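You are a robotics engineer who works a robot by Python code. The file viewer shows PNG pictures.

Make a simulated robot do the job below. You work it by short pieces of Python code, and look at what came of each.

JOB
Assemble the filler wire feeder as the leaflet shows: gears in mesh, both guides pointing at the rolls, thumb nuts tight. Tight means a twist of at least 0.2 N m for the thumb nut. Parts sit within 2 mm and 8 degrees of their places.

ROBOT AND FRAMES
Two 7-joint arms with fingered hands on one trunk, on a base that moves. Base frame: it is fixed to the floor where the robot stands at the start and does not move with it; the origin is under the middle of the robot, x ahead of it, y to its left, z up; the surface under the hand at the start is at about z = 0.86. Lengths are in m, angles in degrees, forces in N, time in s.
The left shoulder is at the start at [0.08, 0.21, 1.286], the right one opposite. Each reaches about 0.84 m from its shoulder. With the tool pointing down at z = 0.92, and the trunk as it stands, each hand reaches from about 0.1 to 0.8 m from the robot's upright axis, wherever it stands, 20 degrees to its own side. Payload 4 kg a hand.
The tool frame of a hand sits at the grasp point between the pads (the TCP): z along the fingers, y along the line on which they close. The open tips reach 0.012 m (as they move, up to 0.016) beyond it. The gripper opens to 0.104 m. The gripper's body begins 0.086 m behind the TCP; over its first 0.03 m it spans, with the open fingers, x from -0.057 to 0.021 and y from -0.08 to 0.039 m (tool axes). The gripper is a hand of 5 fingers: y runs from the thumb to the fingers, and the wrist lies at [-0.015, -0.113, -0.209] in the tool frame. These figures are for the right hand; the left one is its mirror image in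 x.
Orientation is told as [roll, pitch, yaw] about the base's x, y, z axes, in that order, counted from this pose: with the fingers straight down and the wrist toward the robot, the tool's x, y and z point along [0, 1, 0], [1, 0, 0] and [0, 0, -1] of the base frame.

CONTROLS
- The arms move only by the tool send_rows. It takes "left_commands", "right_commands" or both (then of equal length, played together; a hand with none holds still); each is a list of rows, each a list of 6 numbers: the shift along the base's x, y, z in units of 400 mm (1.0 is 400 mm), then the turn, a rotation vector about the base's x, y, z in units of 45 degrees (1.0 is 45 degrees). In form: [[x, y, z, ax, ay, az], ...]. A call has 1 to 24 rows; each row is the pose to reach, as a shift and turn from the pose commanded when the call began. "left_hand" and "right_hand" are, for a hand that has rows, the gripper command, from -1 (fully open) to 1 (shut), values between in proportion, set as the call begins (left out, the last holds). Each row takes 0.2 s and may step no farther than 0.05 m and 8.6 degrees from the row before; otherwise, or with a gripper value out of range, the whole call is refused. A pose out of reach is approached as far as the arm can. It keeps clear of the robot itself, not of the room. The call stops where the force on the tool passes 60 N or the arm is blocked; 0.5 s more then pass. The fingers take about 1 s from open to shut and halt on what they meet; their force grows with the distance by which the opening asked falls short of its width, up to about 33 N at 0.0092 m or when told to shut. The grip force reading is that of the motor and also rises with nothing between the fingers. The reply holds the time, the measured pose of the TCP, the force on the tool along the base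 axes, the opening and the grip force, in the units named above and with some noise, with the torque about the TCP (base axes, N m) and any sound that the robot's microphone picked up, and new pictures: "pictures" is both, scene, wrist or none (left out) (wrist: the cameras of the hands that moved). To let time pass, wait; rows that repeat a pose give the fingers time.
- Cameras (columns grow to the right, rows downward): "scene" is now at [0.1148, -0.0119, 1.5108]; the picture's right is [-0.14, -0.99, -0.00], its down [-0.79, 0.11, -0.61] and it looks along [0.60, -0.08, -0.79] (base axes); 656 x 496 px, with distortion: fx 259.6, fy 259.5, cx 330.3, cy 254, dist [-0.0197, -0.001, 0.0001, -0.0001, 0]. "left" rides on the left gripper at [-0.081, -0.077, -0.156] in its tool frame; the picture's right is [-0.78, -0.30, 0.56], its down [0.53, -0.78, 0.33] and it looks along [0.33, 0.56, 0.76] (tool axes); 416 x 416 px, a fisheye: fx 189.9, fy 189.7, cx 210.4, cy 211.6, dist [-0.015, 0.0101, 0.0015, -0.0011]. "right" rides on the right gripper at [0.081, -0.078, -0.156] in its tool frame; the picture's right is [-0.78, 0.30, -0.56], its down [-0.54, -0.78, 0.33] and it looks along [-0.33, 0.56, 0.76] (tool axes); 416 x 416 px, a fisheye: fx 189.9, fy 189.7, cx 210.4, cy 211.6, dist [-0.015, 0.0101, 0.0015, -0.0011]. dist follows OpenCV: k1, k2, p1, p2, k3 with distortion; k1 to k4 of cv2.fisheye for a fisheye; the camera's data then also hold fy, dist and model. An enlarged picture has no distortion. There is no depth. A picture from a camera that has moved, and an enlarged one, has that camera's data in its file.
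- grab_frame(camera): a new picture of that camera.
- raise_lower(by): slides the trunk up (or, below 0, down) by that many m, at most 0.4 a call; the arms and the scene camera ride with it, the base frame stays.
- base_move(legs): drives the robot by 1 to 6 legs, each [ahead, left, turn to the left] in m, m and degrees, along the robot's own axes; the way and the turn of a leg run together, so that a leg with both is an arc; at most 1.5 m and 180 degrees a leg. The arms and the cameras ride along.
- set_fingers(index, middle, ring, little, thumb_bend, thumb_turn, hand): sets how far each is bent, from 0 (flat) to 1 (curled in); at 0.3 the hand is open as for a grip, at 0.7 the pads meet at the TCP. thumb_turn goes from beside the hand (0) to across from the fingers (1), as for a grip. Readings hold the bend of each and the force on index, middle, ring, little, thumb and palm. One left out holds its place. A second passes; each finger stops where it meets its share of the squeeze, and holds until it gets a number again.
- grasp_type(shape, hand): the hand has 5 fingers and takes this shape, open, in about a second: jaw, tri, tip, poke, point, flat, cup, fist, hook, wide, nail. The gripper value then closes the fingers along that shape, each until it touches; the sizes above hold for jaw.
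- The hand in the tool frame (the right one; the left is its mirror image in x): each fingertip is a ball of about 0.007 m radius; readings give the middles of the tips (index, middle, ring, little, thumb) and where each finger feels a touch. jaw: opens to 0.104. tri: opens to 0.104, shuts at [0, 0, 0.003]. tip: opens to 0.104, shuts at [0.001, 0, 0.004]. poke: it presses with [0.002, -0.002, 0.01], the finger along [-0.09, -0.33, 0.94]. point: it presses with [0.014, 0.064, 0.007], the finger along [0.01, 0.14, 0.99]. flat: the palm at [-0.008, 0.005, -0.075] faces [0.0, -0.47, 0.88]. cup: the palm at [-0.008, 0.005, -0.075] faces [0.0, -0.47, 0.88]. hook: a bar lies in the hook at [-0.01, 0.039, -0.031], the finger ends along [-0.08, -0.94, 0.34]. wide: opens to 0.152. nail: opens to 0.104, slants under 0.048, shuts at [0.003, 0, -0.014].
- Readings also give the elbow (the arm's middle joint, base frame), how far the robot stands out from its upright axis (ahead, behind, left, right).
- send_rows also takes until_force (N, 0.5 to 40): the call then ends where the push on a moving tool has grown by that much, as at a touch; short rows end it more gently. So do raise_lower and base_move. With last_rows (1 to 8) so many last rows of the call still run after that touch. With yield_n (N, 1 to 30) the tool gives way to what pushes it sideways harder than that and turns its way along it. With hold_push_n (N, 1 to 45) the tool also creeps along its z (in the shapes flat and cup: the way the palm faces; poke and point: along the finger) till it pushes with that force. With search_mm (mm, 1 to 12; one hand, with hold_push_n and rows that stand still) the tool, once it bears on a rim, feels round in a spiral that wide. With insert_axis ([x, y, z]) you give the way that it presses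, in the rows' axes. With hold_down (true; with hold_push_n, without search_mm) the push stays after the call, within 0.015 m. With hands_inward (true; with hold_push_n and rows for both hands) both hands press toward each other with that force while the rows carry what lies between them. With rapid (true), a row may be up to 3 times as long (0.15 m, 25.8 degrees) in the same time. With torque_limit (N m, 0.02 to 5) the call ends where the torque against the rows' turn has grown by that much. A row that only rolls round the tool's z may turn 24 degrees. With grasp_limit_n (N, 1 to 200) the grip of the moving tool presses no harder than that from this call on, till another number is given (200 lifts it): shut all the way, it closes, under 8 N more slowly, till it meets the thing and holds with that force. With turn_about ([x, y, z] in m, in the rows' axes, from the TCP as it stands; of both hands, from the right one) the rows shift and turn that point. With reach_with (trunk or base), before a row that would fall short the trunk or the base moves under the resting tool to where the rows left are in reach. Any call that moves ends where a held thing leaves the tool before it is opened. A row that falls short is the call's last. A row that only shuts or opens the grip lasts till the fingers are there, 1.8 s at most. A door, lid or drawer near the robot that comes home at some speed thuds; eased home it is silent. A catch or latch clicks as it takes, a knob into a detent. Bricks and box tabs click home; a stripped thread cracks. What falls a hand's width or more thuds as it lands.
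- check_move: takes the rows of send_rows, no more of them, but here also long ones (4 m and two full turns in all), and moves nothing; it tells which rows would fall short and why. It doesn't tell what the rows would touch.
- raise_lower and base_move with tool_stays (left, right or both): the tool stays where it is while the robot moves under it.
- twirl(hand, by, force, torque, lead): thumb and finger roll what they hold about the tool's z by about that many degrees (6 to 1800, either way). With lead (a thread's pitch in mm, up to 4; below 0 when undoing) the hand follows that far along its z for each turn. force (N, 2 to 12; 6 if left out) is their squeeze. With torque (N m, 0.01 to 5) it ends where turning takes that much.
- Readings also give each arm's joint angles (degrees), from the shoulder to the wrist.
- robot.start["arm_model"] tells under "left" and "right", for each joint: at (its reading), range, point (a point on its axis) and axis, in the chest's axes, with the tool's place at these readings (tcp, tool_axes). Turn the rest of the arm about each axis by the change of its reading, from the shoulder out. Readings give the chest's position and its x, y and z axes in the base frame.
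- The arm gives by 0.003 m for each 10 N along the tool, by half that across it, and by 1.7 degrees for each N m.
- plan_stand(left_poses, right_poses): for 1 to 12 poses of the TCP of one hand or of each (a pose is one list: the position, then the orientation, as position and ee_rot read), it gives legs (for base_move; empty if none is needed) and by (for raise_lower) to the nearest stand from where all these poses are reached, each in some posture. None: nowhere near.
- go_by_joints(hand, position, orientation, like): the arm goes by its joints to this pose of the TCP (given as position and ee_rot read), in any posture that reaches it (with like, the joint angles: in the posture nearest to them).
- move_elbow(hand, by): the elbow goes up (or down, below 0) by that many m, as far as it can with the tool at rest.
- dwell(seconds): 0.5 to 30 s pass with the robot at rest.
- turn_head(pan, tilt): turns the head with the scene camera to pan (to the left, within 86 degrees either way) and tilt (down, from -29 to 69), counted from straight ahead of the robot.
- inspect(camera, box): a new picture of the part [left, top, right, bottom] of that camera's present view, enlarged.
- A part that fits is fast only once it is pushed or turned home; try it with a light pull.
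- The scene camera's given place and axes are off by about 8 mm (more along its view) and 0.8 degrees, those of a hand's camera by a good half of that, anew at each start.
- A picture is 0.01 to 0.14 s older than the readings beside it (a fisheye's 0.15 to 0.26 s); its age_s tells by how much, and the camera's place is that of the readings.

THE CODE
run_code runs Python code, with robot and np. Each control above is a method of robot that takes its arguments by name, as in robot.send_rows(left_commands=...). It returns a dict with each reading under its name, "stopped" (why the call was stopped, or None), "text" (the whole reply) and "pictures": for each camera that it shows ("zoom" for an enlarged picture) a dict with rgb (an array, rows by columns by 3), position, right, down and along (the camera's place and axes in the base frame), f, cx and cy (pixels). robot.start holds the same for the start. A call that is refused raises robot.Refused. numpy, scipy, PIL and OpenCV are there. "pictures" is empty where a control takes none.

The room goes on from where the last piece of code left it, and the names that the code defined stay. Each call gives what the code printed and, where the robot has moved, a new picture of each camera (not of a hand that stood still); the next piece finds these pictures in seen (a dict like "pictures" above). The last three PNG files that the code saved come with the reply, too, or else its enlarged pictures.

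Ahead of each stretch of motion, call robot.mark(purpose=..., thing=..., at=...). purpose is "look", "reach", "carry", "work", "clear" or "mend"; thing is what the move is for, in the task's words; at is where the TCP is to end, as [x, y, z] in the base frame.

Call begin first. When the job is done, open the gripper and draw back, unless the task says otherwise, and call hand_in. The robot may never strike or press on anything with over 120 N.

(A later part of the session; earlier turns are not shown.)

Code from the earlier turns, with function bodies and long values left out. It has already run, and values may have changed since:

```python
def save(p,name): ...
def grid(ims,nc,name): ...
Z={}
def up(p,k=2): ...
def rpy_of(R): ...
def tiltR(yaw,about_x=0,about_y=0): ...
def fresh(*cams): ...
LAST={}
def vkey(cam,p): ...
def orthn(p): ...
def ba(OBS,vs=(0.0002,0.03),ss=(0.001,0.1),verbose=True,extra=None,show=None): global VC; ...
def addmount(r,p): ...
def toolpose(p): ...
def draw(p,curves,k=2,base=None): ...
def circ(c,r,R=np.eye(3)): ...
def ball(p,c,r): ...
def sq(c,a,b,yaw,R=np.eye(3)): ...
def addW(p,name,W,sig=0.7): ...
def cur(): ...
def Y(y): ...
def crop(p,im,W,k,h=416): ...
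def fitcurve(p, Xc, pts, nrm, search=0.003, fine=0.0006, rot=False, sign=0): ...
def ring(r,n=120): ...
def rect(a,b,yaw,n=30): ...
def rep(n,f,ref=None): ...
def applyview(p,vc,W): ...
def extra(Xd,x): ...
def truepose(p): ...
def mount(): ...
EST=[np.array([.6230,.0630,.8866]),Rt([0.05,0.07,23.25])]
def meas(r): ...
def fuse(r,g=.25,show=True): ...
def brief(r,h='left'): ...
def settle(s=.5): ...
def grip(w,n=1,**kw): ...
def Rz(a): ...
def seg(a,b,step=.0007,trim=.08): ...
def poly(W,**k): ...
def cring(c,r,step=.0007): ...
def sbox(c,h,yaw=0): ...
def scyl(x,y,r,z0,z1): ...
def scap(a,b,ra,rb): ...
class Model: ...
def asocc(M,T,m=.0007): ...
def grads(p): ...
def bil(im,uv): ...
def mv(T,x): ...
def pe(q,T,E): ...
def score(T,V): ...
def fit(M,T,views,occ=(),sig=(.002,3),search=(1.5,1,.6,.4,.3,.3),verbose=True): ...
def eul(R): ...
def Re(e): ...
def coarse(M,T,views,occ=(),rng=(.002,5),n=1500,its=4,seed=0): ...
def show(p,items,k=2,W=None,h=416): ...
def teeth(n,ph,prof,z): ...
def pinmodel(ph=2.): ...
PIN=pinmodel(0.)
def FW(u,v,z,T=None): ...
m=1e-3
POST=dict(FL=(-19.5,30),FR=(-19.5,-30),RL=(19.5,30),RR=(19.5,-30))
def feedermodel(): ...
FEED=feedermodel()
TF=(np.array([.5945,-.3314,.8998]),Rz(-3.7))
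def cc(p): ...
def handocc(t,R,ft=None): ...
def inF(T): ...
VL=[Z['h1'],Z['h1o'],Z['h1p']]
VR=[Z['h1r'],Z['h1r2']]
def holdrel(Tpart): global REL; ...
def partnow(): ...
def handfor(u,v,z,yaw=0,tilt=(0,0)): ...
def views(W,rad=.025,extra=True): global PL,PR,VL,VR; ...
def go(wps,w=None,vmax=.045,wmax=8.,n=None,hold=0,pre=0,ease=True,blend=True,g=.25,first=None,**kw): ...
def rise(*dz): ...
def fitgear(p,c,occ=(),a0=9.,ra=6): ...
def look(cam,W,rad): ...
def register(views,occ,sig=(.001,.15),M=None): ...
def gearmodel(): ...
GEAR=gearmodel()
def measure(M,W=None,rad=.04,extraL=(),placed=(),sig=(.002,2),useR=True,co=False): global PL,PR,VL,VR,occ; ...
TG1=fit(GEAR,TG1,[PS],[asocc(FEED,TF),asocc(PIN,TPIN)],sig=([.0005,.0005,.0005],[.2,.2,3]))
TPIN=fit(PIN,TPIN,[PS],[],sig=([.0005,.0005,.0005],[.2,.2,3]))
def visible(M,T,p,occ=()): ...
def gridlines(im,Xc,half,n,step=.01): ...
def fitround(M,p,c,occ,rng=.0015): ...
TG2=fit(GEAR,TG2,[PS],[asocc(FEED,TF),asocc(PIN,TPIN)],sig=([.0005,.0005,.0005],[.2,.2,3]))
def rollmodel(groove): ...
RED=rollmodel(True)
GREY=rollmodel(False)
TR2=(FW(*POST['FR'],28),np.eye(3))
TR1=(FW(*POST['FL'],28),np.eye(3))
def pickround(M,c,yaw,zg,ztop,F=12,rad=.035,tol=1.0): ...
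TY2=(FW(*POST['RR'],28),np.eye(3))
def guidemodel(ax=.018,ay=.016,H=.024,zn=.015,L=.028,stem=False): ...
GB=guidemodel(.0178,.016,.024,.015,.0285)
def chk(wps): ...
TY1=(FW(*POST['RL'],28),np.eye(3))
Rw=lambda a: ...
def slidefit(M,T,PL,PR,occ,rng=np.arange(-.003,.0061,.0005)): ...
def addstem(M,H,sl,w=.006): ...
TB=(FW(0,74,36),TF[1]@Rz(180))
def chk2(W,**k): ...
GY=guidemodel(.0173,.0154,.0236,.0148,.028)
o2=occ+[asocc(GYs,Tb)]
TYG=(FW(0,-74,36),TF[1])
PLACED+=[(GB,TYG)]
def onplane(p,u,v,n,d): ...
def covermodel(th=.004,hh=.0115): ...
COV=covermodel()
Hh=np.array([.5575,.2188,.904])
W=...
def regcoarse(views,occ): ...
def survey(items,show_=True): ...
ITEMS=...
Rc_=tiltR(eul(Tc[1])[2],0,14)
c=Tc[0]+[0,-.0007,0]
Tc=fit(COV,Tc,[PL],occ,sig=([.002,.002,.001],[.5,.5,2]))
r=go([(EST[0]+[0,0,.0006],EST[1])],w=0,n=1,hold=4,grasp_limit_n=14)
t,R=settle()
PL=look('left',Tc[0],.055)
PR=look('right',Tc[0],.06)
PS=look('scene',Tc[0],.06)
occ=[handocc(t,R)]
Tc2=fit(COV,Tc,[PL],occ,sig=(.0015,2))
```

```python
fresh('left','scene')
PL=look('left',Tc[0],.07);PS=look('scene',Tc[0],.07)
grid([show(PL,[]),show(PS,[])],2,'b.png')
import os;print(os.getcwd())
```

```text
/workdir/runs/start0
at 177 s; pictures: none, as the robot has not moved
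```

View /workdir/runs/start0/b.png

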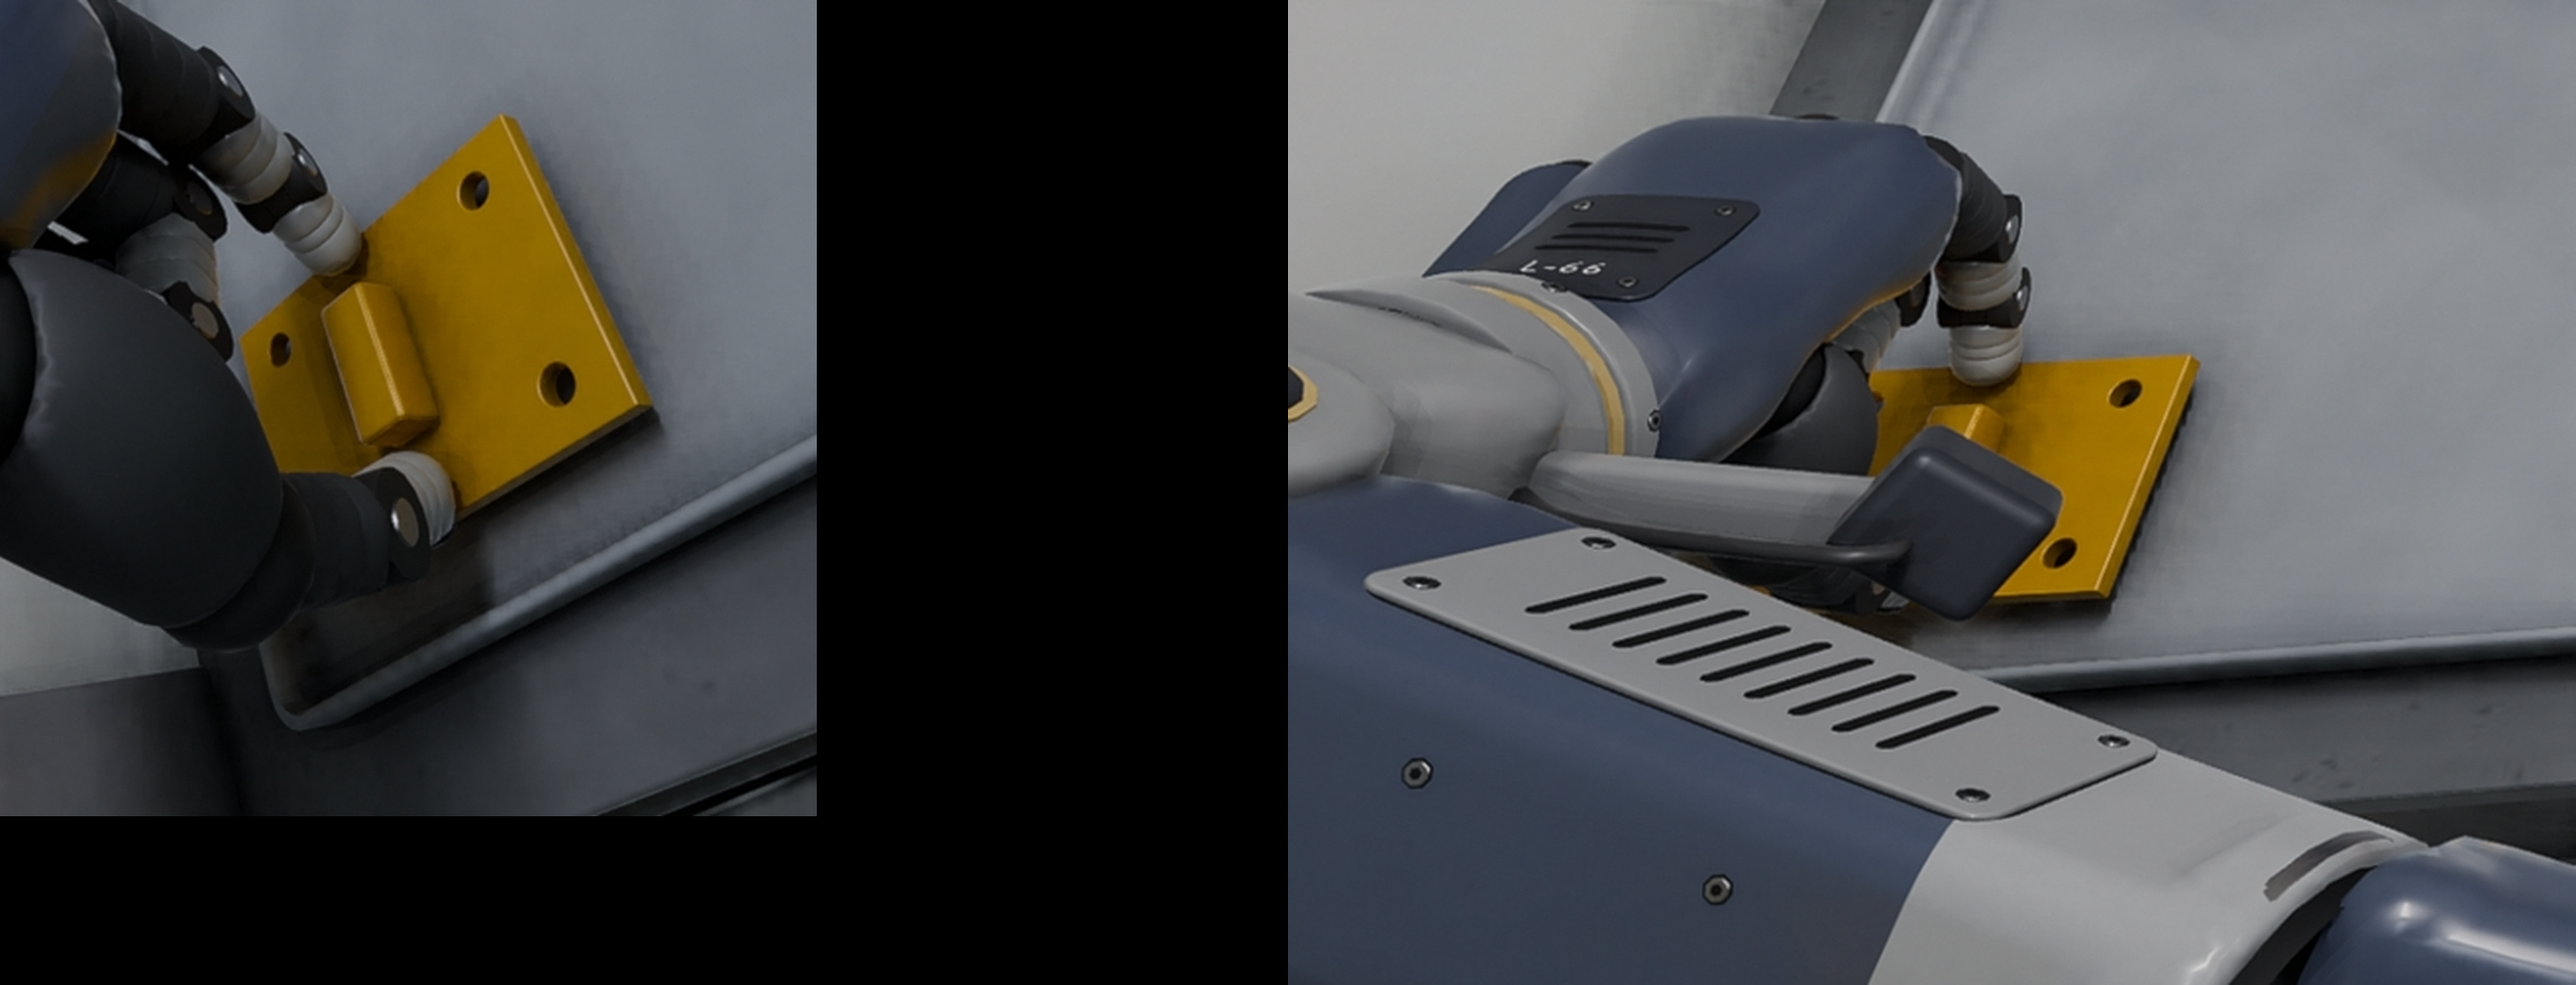

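```python
robot.mark(purpose='mend',thing='cover plate',at=(EST[0]+[0,0,.0018]).round(4).tolist())
r=go([(EST[0]+[0,0,.0018],EST[1])],w=.0425,pre=1,n=1)
print(r['left_finger forces'],r['left_touch'])
r=grip(0,n=5,grasp_limit_n=14)
print(r['left_finger forces'],r['left_touch'],r['left_fingertips'],r['left_grip_width'])
fresh('left','scene')
t,R=EST
PL=look('left',Tc[0],.06);PS=look('scene',Tc[0],.05)
grid([show(PL,[],1),show(PS,[],1)],2,'b.png')
```

```text
t 178.7 stop None pos [0.5581, 0.2176, 0.8885] rot [14.0, 0.1, -3.7] F [-0.5, 1.1, -0.6] T [0.01, -0.01, -0.04] w 0.0436 ff [0.0, 0.0, 0.0] q [-4, 27, 66, 92, 5, -77, -74] cz 1.2856
   est [557.27 217.55 890.5 ] [14.    0.04 -3.67] cam-est [ 0.6  1.7 -0.7] read-est [ 0.8  0.1 -2. ] rot [-0.02 -0.01  0.04]
Traceback (most recent call last):
  File "code86", line 3, in <module>
    print(r['left_finger forces'],r['left_touch'])
                                  ~^^^^^^^^^^^^^^
KeyError: 'left_touch'
at 179 s; pictures: scene, left
```

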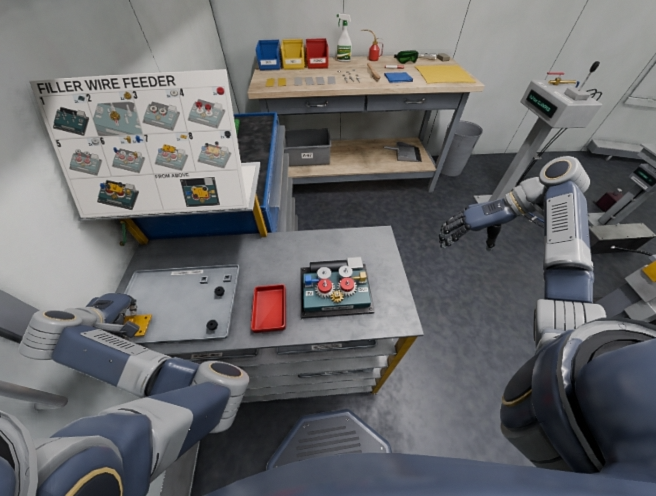

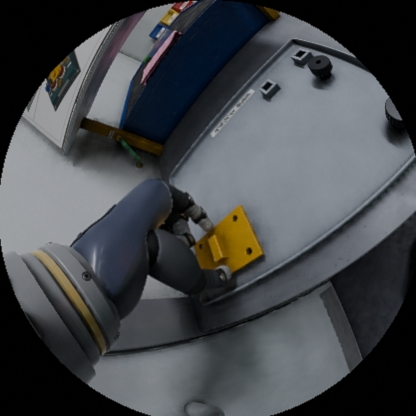

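```python
zs=[]
for k in range(8):
    r=robot.grab_frame(camera='left');a,Ra=toolpose(r['pictures']['left']);zs.append(np.r_[a,r.get('left_position',[0,0,0])])
print(np.mean(zs,0)*1e3,np.std(zs,0)*1e3,EST[0]*1e3)
fresh('left','scene')
t,R=EST
PL=look('left',Tc[0],.06);PS=look('scene',Tc[0],.05)
occ=[handocc(t,R)]
Tc2=fit(COV,Tc,[PL],occ,sig=(.0015,2))
print((Tc2[0]-Tc[0])*1e3,eul(Tc2[1]),eul(Tc[1]),(Tc2[0]-t)*1e3)
grid([show(PL,[(COV,Tc2,occ,(0,255,0))],2),show(PS,[],1)],2,'b.png')
```

```text
[557.90143892 219.28406903 889.80082097   0.           0.           0.        ] [0. 0. 0. 0. 0. 0.] [557.45015369 217.77004818 890.16195619]
fit [556.31 217.43 878.23] [ 0.32  0.49 -4.31] sd [0.12 0.12 0.22] [0.11 0.15 0.06] ['460/461 0.07']
[-0.30057661 -0.98640277  0.8123005 ] [ 0.32  0.49 -4.31] [ 0.28  0.51 -3.96] [ -1.13726229  -0.33983305 -11.93268138]
at 179 s; pictures: b.png
```

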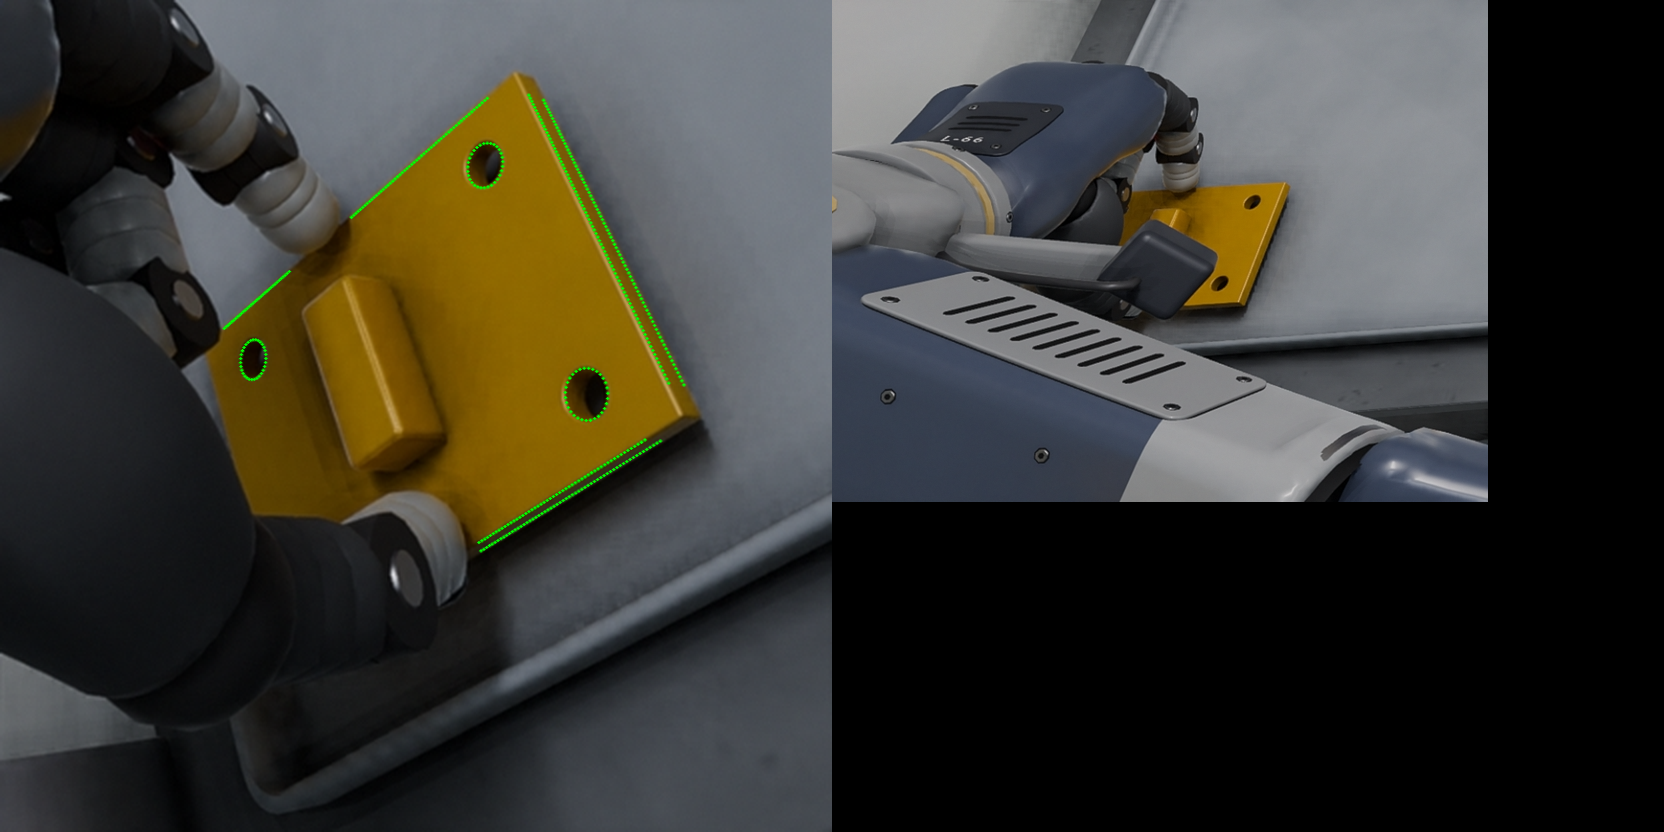

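```python
Tc=(np.array([.5564,.2179,.8776]),Tc2[1])
robot.mark(purpose='reach',thing='cover plate',at=EST[0].round(4).tolist())
r=go([(EST[0]+[-.0007,0,.0012],EST[1])],n=1)
z=EST[0].copy()
r=go([(z+[0,0,-.0013],EST[1])],w=.032,pre=1,n=1,until_force=2.5)
print(r['left_finger forces'],r.get('left_touch'),r['left_grip_width'])
if r['left_grip_width']<.035:
    r=grip(0,n=4,grasp_limit_n=14)
    print(r['left_finger forces'],r.get('left_touch'),r['left_fingertips'],r['left_grip_width'])
fresh('left','scene')
t,R=EST
PL=look('left',Tc[0],.06);PS=look('scene',Tc[0],.05)
occ=[handocc(t,R)]
Tc2=fit(COV,Tc,[PL],occ,sig=(.0015,2))
print((Tc2[0]-Tc[0])*1e3,eul(Tc2[1]),eul(Tc[1]),(Tc2[0]-t)*1e3)
grid([show(PL,[(COV,Tc2,occ,(0,255,0))],2),show(PS,[],1)],2,'b.png')
```

```text
t 179.3 stop None pos [0.5577, 0.2178, 0.8903] rot [14.0, 0.1, -3.7] F [-0.3, -1.0, -0.5] T [0.0, 0.0, -0.02] w 0.0436 ff [0.0, 0.0, 0.0] q [-4, 27, 66, 92, 5, -77, -74] cz 1.2856
   est [556.75 217.77 891.36] [13.99  0.04 -3.66] cam-est [ 0.8 -0.  -1.4] read-est [ 0.9  0.  -1.1] rot [-0.03 -0.   -0.02]
t 180.8 stop None pos [0.5564, 0.2167, 0.8902] rot [14.0, 0.1, -3.6] F [0.6, 0.7, 1.8] T [0.0, -0.04, 0.0] w 0.0307 ff [1.1, 0.0, 0.1] q [-4, 27, 66, 92, 5, -77, -74] cz 1.2857
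   | left_touch: [[-0.0033, 0.0246, 0.0125], -, -, -, -]
   est [556.97 217.77 889.75] [13.99  0.04 -3.66] cam-est [-1.2 -0.1  0.3] read-est [-0.6 -1.1  0.5] rot [-0.02  0.04  0.12]
[1.1, 0.0, 0.1, 0.0, 0.1, 0.1] [[-0.0033, 0.0246, 0.0125], None, None, None, None] 0.0307
t 182.4 stop None pos [0.5563, 0.2167, 0.8899] rot [14.0, 0.1, -3.6] F [-1.2, -0.2, 1.2] T [0.03, -0.02, -0.02] w 0.0219 ff [15.0, 0.1, 14.8] q [-4, 27, 66, 92, 5, -77, -74] cz 1.2856
   | left_mean force: [0.1, -0.02, 0.96]
   | left_touch: [[0.0004, 0.0133, 0.0049], -, -, -, [0.0005, -0.0155, 0.0021]]
   est [556.75 217.62 889.84] [13.98  0.05 -3.63] cam-est [-1.1 -0.1 -0.2] read-est [-0.4 -0.9  0.1] rot [-0.03  0.05  0.08]
   tips [-0.0007, 0.0176, 0.0041] [-0.0002, -0.0191, 0.003]
[15.0, 0.1, 0.0, 0.1, 14.8, 0.0] [[0.0004, 0.0133, 0.0049], None, None, None, [0.0005, -0.0155, 0.0021]] [[-0.0007, 0.0176, 0.0041], [0.008, -0.0037, -0.056], [0.0258, -0.0071, -0.063], [0.0363, -0.0072, -0.0698], [-0.0002, -0.0191, 0.003]] 0.0219
fit [556.67 217.3  878.01] [ 0.34  0.92 -4.14] sd [0.12 0.11 0.23] [0.13 0.16 0.08] ['490/492 0.07']
[ 0.27072914 -0.60275437  0.41210605] [ 0.34  0.92 -4.14] [ 0.32  0.49 -4.31] [  0.11563675  -0.19558546 -11.81223608]
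at 182 s; pictures: scene, left, b.png
```

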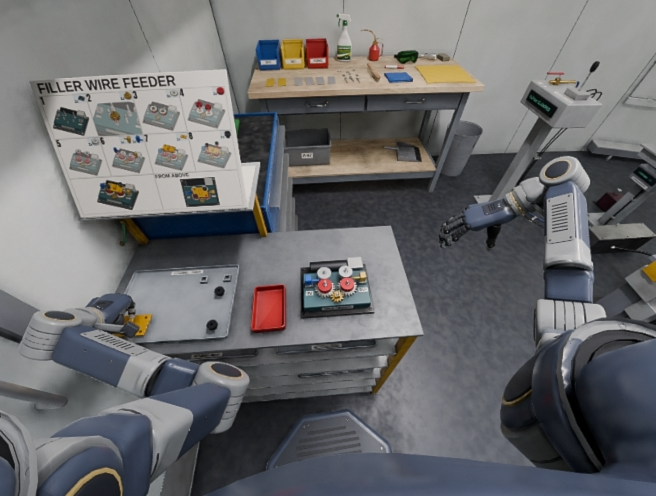

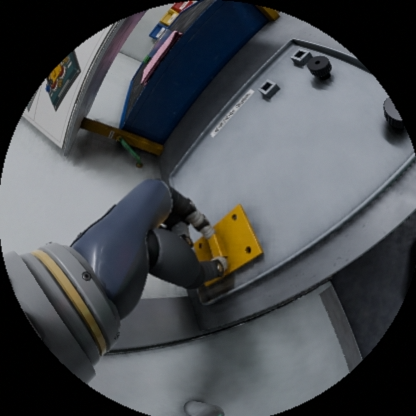

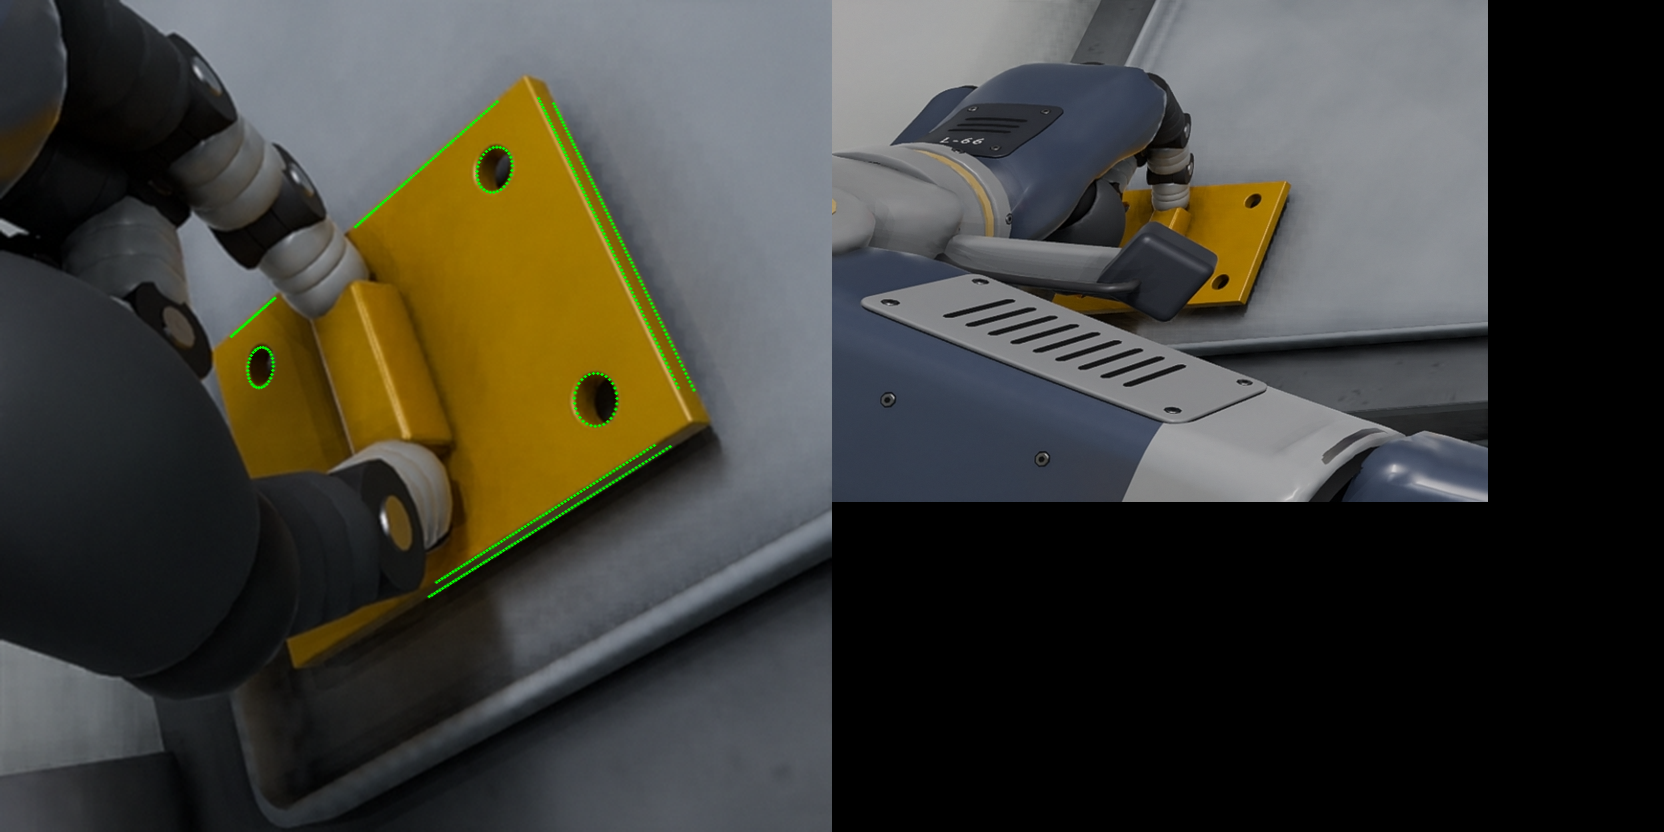

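```python
Tc=(np.array([Tc2[0][0],Tc2[0][1],Tc2[0][2]]),Rz(-4.14))
holdrel(Tc)
H=handfor(0,0,54.5)
print(H[0],rpy_of(H[1]))
p0=EST[0]
Wc=[(np.array([p0[0],p0[1]-.005,.945]),EST[1]),(np.array([.575,0.0,.995]),H[1]),(H[0]+[0,.02,.035],H[1]),H]
chk2(Wc,vmax=.045)
```

```text
[ 0.59438286 -0.33120531  0.96611224] [13.97168378  0.05917734 -3.17484133]
16 every row is in reach
at 182 s; pictures: scene
```

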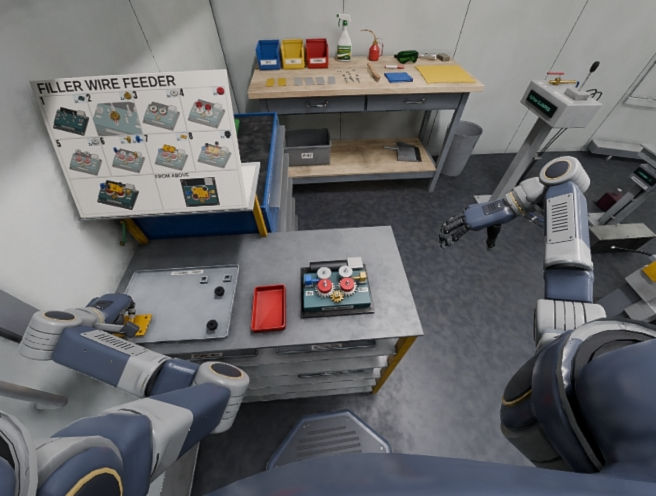

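```python
H=handfor(0,0,58)
robot.mark(purpose='carry',thing='cover plate',at=handfor(0,0,34)[0].round(4).tolist())
Wc=[(np.array([p0[0],p0[1]-.005,.95]),EST[1]),(np.array([.575,0.0,.995]),H[1]),(H[0]+[0,.025,.03],H[1]),H]
r=go(Wc,vmax=.04,first=rise(.004,.014))
print(r['left_finger forces'],r.get('left_touch'))
t,R=settle();fresh('left')
print(len(PLACED),list(ITEMS))
Tb=measure(COV,rad=.065,placed=PLACED,sig=(.002,3))
```

```text
t 187.3 stop None pos [0.5933, -0.3302, 0.9701] rot [14.1, 0.0, -3.4] F [-0.6, -0.1, -0.5] T [-0.07, -0.01, -0.01] w 0.0219 ff [14.2, 0.0, 14.2] q [-74, 40, 40, 81, -53, -83, 19] cz 1.2857
   | left_touch: [[0.0002, 0.0139, 0.0046], -, -, -, [0.0004, -0.0138, 0.0027]]
   est [ 594.38 -331.21  969.61] [13.97  0.06 -3.17] cam-est [-1.5  1.6  0.1] read-est [-1.1  1.   0.5] rot [ 0.08 -0.02 -0.09]
[14.2, 0.0, 0.0, 0.1, 14.2, 0.0] [[0.0002, 0.0139, 0.0046], None, None, None, [0.0004, -0.0138, 0.0027]]
   F mean [0.1, 0.03, -1.14] T [0.02, -0.01, 0.03]
   est [ 594.05 -330.88  969.69] [13.99  0.06 -3.2 ] cam-est [-1.2  1.   0.2] read-est [-0.8  0.4  0.6] rot [0.08 0.09 0.14]
9 ['pinion', 'gearL', 'gearR', 'redL', 'redR', 'greyL', 'greyR', 'blue', 'yellow']
fit [ 595.28 -332.12  899.52] [ 0.02 -0.01 -3.7 ] sd [0.14 0.31 0.44] [0.11 0.14 0.08] ['76/90 0.06']
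   left cam fix at part [-0.77  0.74  0.28]
fit [ 595.21 -332.29  900.8 ] [-0.24  0.07 -3.7 ] sd [0.12 0.48 0.34] [0.1  0.11 0.06] ['264/299 0.29', '274/319 0.25']
fit [ 593.01 -331.    958.8 ] [-0.5   0.64 -3.53] sd [0.12 0.13 0.24] [0.13 0.18 0.08] ['469/493 0.13']
left only (array([-1.51,  0.3 , 59.  ]), array([-0.5 ,  0.64,  0.17]))
fit [ 593.08 -331.1   958.36] [-1.37  0.14 -3.93] sd [0.03 0.05 0.05] [0.06 0.09 0.06] ['456/497 0.13', '439/570 0.23']
both (array([-1.44,  0.21, 58.56]), array([-1.37,  0.14, -0.23])) predicted (array([-0.6 ,  0.46, 58.17]), array([0.04, 0.02, 0.01]))
at 188 s; pictures: scene, left, a.png
```

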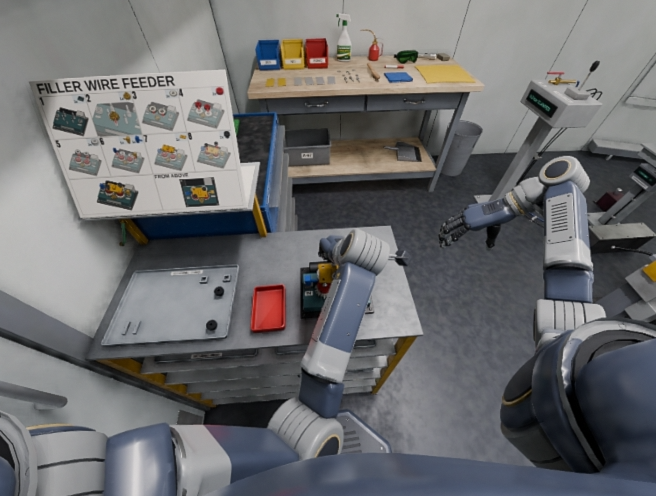

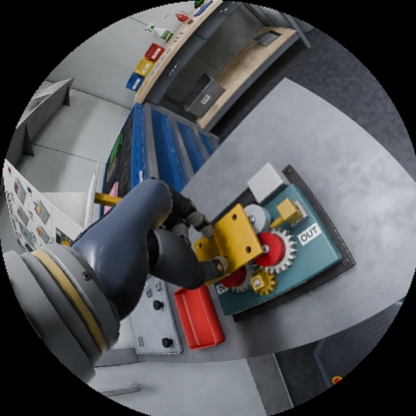

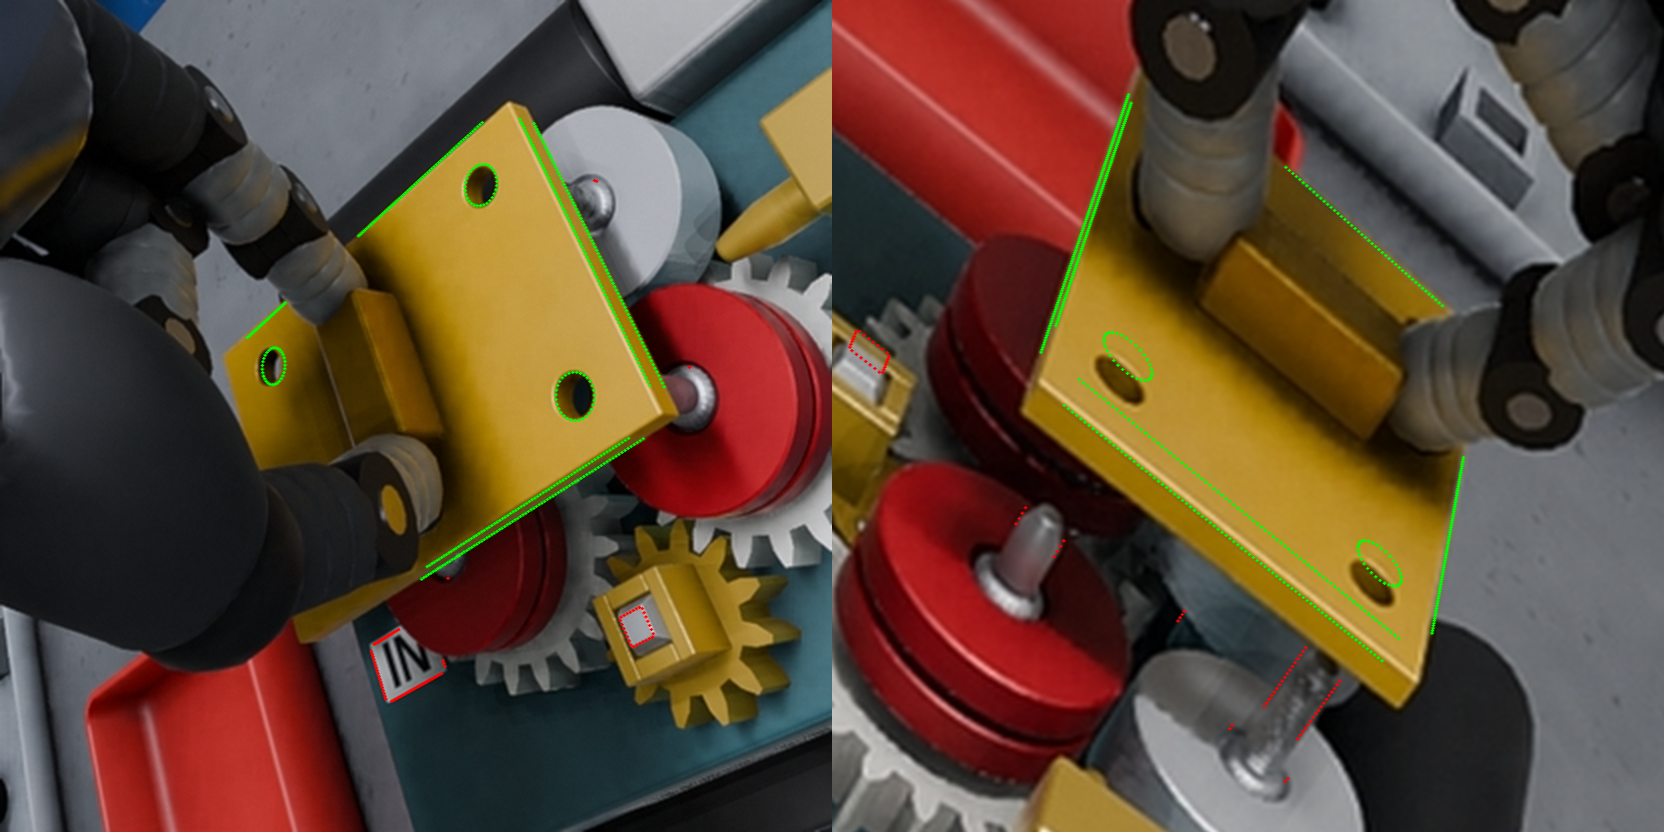

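```python
def measure2(M,T0=None,rad=.04,extraL=(),extraR=((-8,-60,10,.03),),placed=(),sig=(.002,2),W=None,WR=None,kR=3,search=None):
    global VL,VR,PL,PR,occ,o2
    Tp=partnow() if T0 is None else T0;W=Tp[0] if W is None else W;t,R=EST
    PL=look('left',W,rad);PR=look('right',W if WR is None else WR,.04)
    occ=[handocc(t,R)]+[asocc(*a) for a in placed];o2=occ+[asocc(M,Tp,.003)]
    VL=[PL]+[look('left',FW(*a[:3]),a[3]) for a in extraL];VR=[PR]+[look('right',FW(*a[:3]),a[3]) for a in extraR]
    Rf,tf=register(VL,o2);print('   left cam fix at part',((Rf@Tp[0]+tf-Tp[0])*1e3).round(2));regcoarse(VR,o2)
    T0=(Rf@Tp[0]+tf,Rf@Tp[1])
    Ta=fit(M,T0,[PL],occ,sig=sig);print('left only',inF(Ta))
    Tb=fit(M,Ta,[PL,PR],occ,sig=sig);print('both',inF(Tb),'predicted',inF(Tp))
    grid([show(PL,[(M,Tb,occ,(0,255,0)),(FEED,TF,o2,(255,0,0))]),show(PR,[(M,Tb,occ,(0,255,0)),(FEED,TF,o2,(255,0,0))],kR,W-[0,0,.01])],2,'a.png')
    return Tb
Tb=measure2(COV,rad=.065,extraL=[(-30,-70,10,.05),(20,-70,20,.05)],extraR=[(-8,-60,10,.03),(-40,-10,15,.03)],placed=PLACED,sig=(.002,3))
```

```text
fit [ 595.02 -332.59  900.05] [-0.04  0.11 -3.83] sd [0.05 0.05 0.14] [0.07 0.11 0.03] ['81/92 0.10', '196/231 0.10', '185/226 0.08']
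   left cam fix at part [-0.63  1.15 -0.25]
fit [ 594.3  -332.42  900.51] [ 0.02 -0.04 -3.69] sd [0.1  0.38 0.26] [0.09 0.11 0.06] ['275/285 0.26', '303/313 0.23', '283/313 0.22']
fit [ 593.18 -330.56  958.2 ] [-0.43  0.52 -3.39] sd [0.12 0.13 0.24] [0.13 0.17 0.08] ['472/495 0.13']
left only (array([-1.38,  0.76, 58.4 ]), array([-0.43,  0.52,  0.31]))
fit [ 593.43 -330.28  957.75] [-0.3   0.49 -3.38] sd [0.03 0.05 0.05] [0.05 0.09 0.06] ['475/496 0.13', '442/566 0.16']
both (array([-1.14,  1.05, 57.95]), array([-0.3 ,  0.49,  0.32])) predicted (array([-0.6 ,  0.46, 58.17]), array([0.04, 0.02, 0.01]))
at 188 s; pictures: a.png
```

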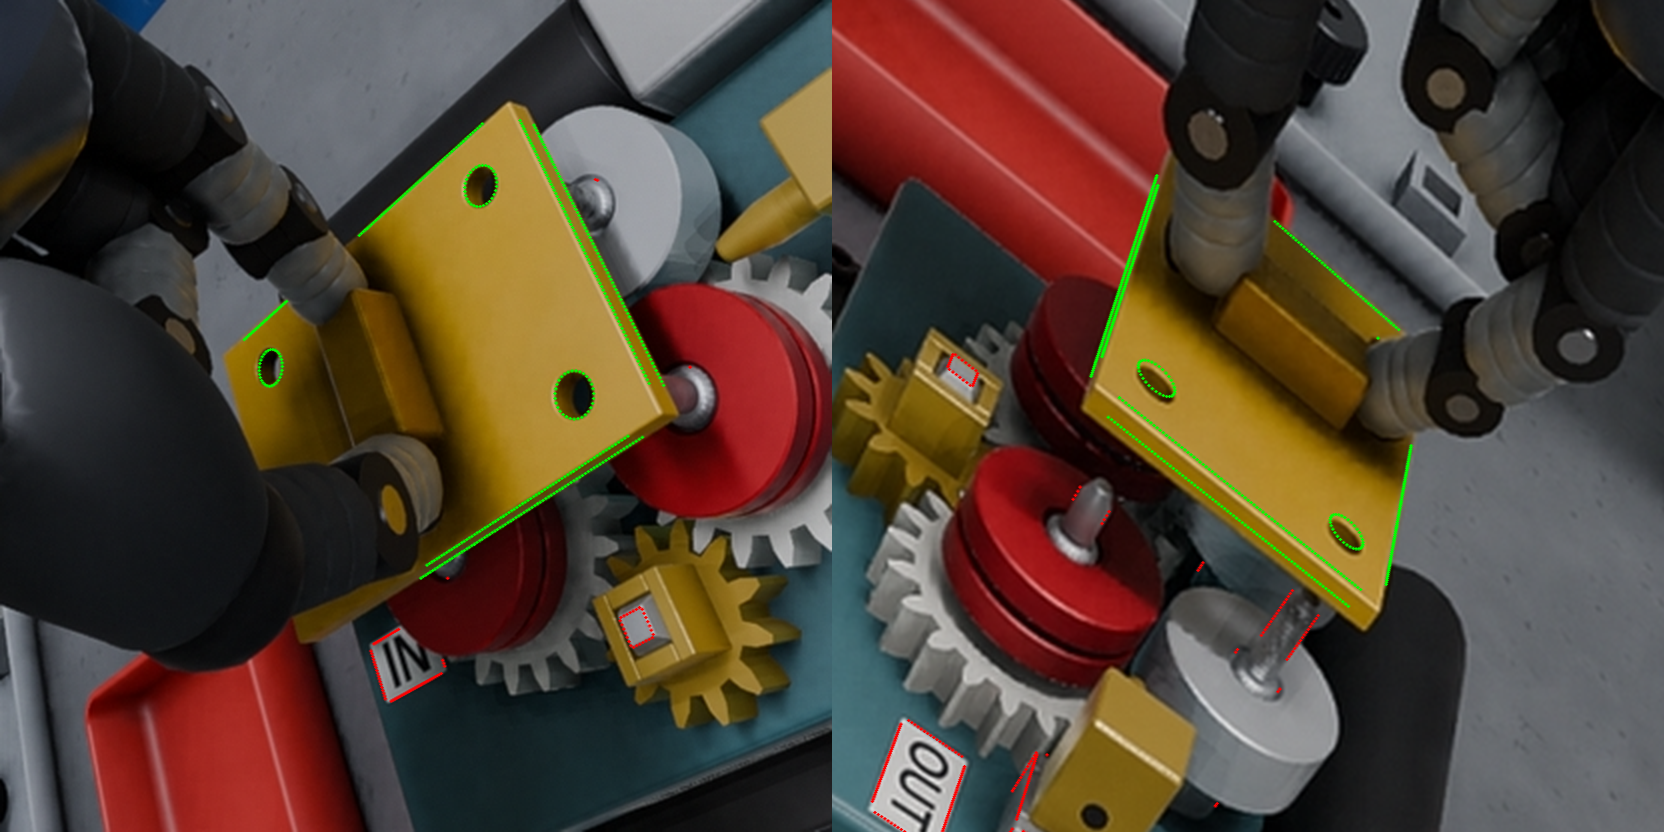

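```python
holdrel((FW(-1.2,.95,58.05),TF[1]@Re([-.35,.5,0])@Rz(.3)))
r=go([handfor(0,0,51.2)],n=3)
t,R=settle();fresh('left')
Tb=measure2(COV,rad=.065,extraL=[(-30,-70,10,.05),(20,-70,20,.05)],extraR=[(-8,-60,10,.03),(-40,-10,15,.03)],placed=PLACED,sig=(.001,1))
```

```text
t 188.7 stop None pos [0.5952, -0.3324, 0.9625] rot [14.2, -0.4, -3.7] F [0.5, -0.1, 0.1] T [-0.01, 0.01, 0.05] w 0.022 ff [13.9, 0.0, 13.9] q [-74, 40, 40, 81, -53, -82, 20] cz 1.2857
   | left_touch: [[0.0001, 0.0142, 0.0039], -, -, -, [-0.0003, -0.0142, 0.0033]]
   est [ 594.84 -331.81  962.94] [14.36 -0.42 -3.46] cam-est [ 0.7 -0.9  0. ] read-est [ 0.4 -0.6 -0.4] rot [-0.24  0.1  -0.22]
   F mean [-0.16, 0.28, -0.86] T [0.0, 0.0, 0.01]
   est [ 594.97 -331.99  962.88] [14.3  -0.4  -3.52] cam-est [ 0.8 -0.3 -0.2] read-est [ 0.4 -0.  -0.7] rot [-0.17  0.08 -0.16]
fit [ 594.42 -332.15  900.47] [ 0.09  0.15 -3.67] sd [0.05 0.05 0.14] [0.07 0.11 0.03] ['81/88 0.11', '224/233 0.13', '185/223 0.08']
   left cam fix at part [-0.04  0.84 -0.67]
fit [ 594.38 -332.14  900.15] [-0.1  -0.17 -3.71] sd [0.11 0.38 0.26] [0.09 0.11 0.06] ['259/273 0.25', '279/286 0.20', '264/286 0.23']
fit [ 595.1  -331.71  950.62] [ 0.36 -0.15 -4.85] sd [0.11 0.12 0.22] [0.12 0.18 0.08] ['468/497 0.13']
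left only (array([ 0.62, -0.27, 50.82]), array([ 0.36, -0.15, -1.15]))
fit [ 595.69 -330.98  949.62] [ 1.05  0.05 -4.77] sd [0.04 0.05 0.05] [0.05 0.09 0.06] ['482/495 0.20', '533/551 0.20']
both (array([ 1.16,  0.5 , 49.82]), array([ 1.05,  0.05, -1.07])) predicted (array([ 0.29, -0.22, 51.03]), array([-0.1 ,  0.04, -0.09]))
at 189 s; pictures: scene, left, a.png
```

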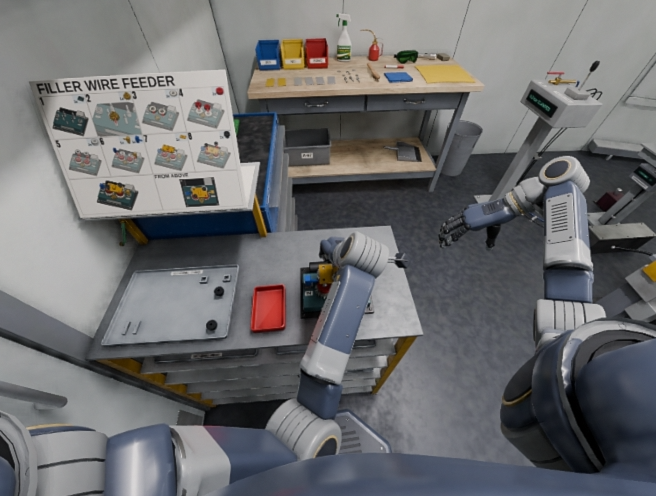

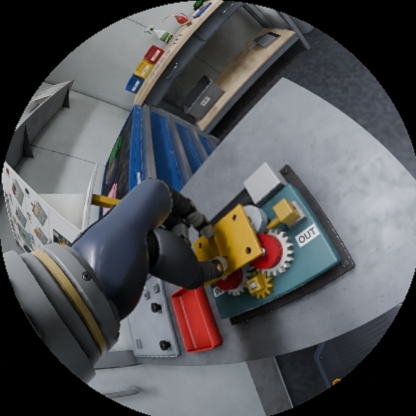

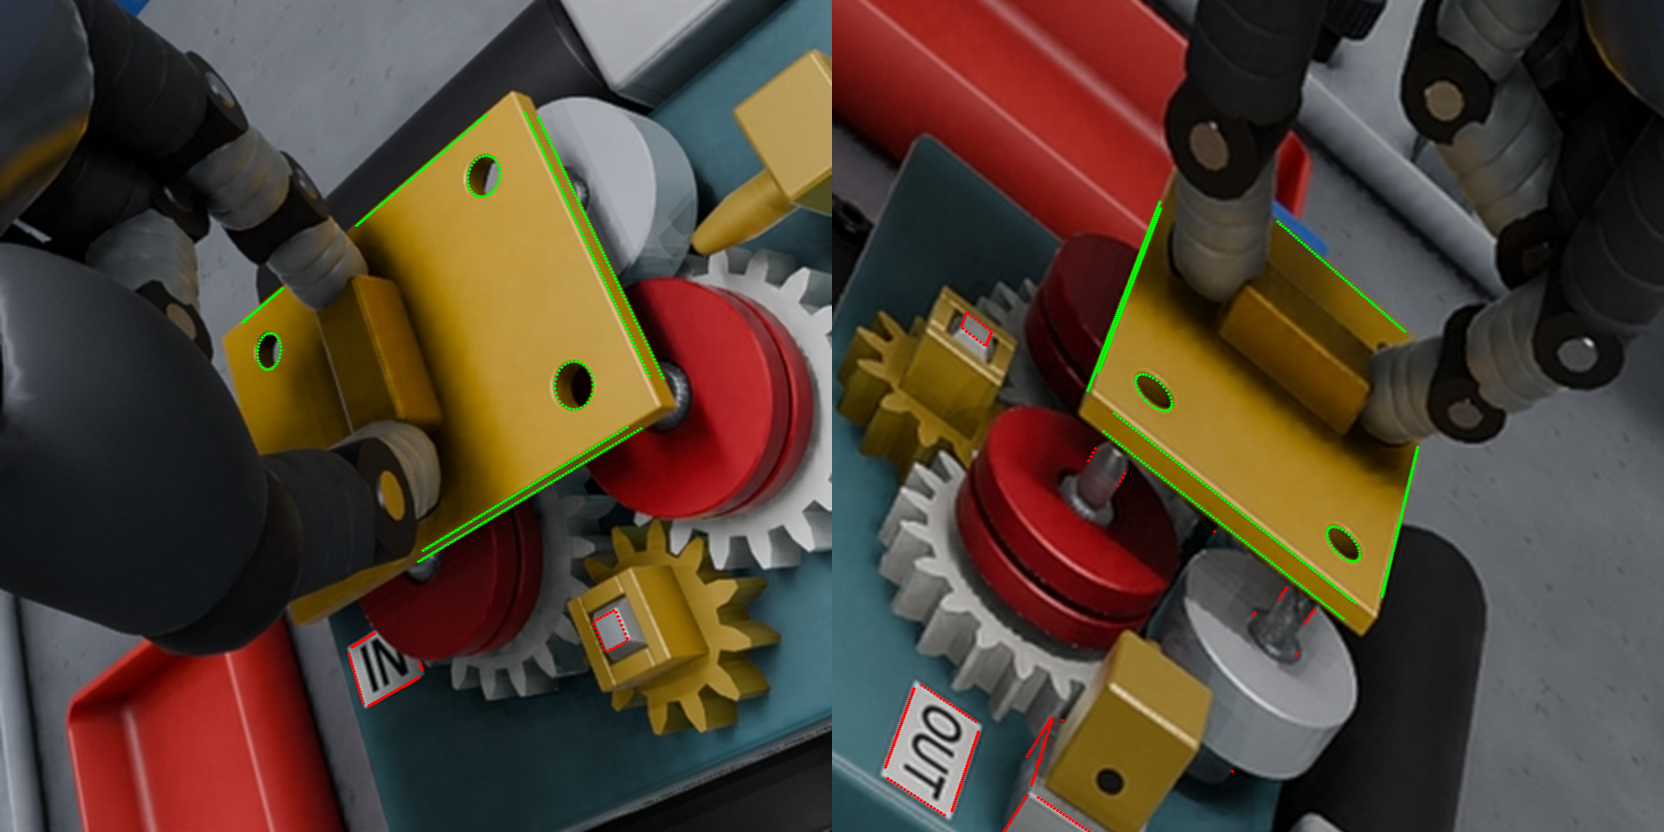

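```python
holdrel((FW(.85,.1,50.4),TF[1]@Re([.6,0,0])@Rz(-1.1)))
r=go([handfor(0,0,43)],first=[handfor(0,0,50.4)],n=3,ease=False,until_force=3)
print(r['left_finger forces'],r.get('left_touch'))
t,R=settle();fresh('left')
Tb=measure2(COV,rad=.065,extraL=[(-30,-70,10,.05),(20,-70,20,.05)],extraR=[(-8,-60,10,.03),(-40,-10,15,.03)],placed=PLACED,sig=(.002,2))
```

```text
t 190.4 stop None pos [0.5954, -0.3321, 0.9558] rot [13.7, -0.7, -2.8] F [0.1, -0.4, -0.6] T [-0.03, 0.02, 0.05] w 0.022 ff [13.5, 0.0, 14.2] q [-74, 39, 40, 80, -53, -81, 22] cz 1.2857
   | left_touch: [[-0.0001, 0.0138, 0.004], -, -, -, [-0.0002, -0.0139, 0.0034]]
   est [ 594.29 -331.94  955.38] [13.65 -0.38 -2.45] cam-est [-0.8  1.1 -1.7] read-est [ 1.1 -0.2  0.4] rot [ 0.01 -0.3  -0.3 ]
[13.5, 0.0, 0.0, 0.1, 14.2, 0.1] [[-0.0001, 0.0138, 0.004], None, None, None, [-0.0002, -0.0139, 0.0034]]
   F mean [-0.51, 0.1, -0.52] T [0.01, 0.01, 0.03]
   est [ 594.33 -331.83  955.22] [13.66 -0.46 -2.53] cam-est [-0.8  1.  -1.4] read-est [ 1.2 -0.2  0.6] rot [ 0.02 -0.17 -0.22]
fit [ 593.94 -331.98  901.37] [-0.01  0.21 -3.68] sd [0.05 0.05 0.13] [0.06 0.11 0.03] ['79/82 0.09', '202/229 0.13', '190/227 0.07']
   left cam fix at part [ 0.41  0.58 -1.57]
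fit [ 594.34 -333.08  900.87] [-0.07 -0.17 -3.79] sd [0.1  0.4  0.26] [0.09 0.12 0.07] ['251/289 0.26', '265/289 0.19', '247/289 0.22']
fit [ 594.69 -331.81  942.21] [ 0.21 -0.26 -3.96] sd [0.11 0.13 0.23] [0.12 0.19 0.07] ['460/499 0.12']
left only (array([ 0.22, -0.39, 42.41]), array([ 0.21, -0.26, -0.26]))
fit [ 594.72 -331.76  942.11] [ 0.28 -0.2  -3.88] sd [0.03 0.05 0.06] [0.07 0.09 0.06] ['462/499 0.13', '458/557 0.20']
both (array([ 0.24, -0.34, 42.31]), array([ 0.28, -0.2 , -0.18])) predicted (array([ 0.1 ,  0.23, 42.74]), array([ 0.01, -0.12, -0.13]))
at 191 s; pictures: scene, left, a.png
```

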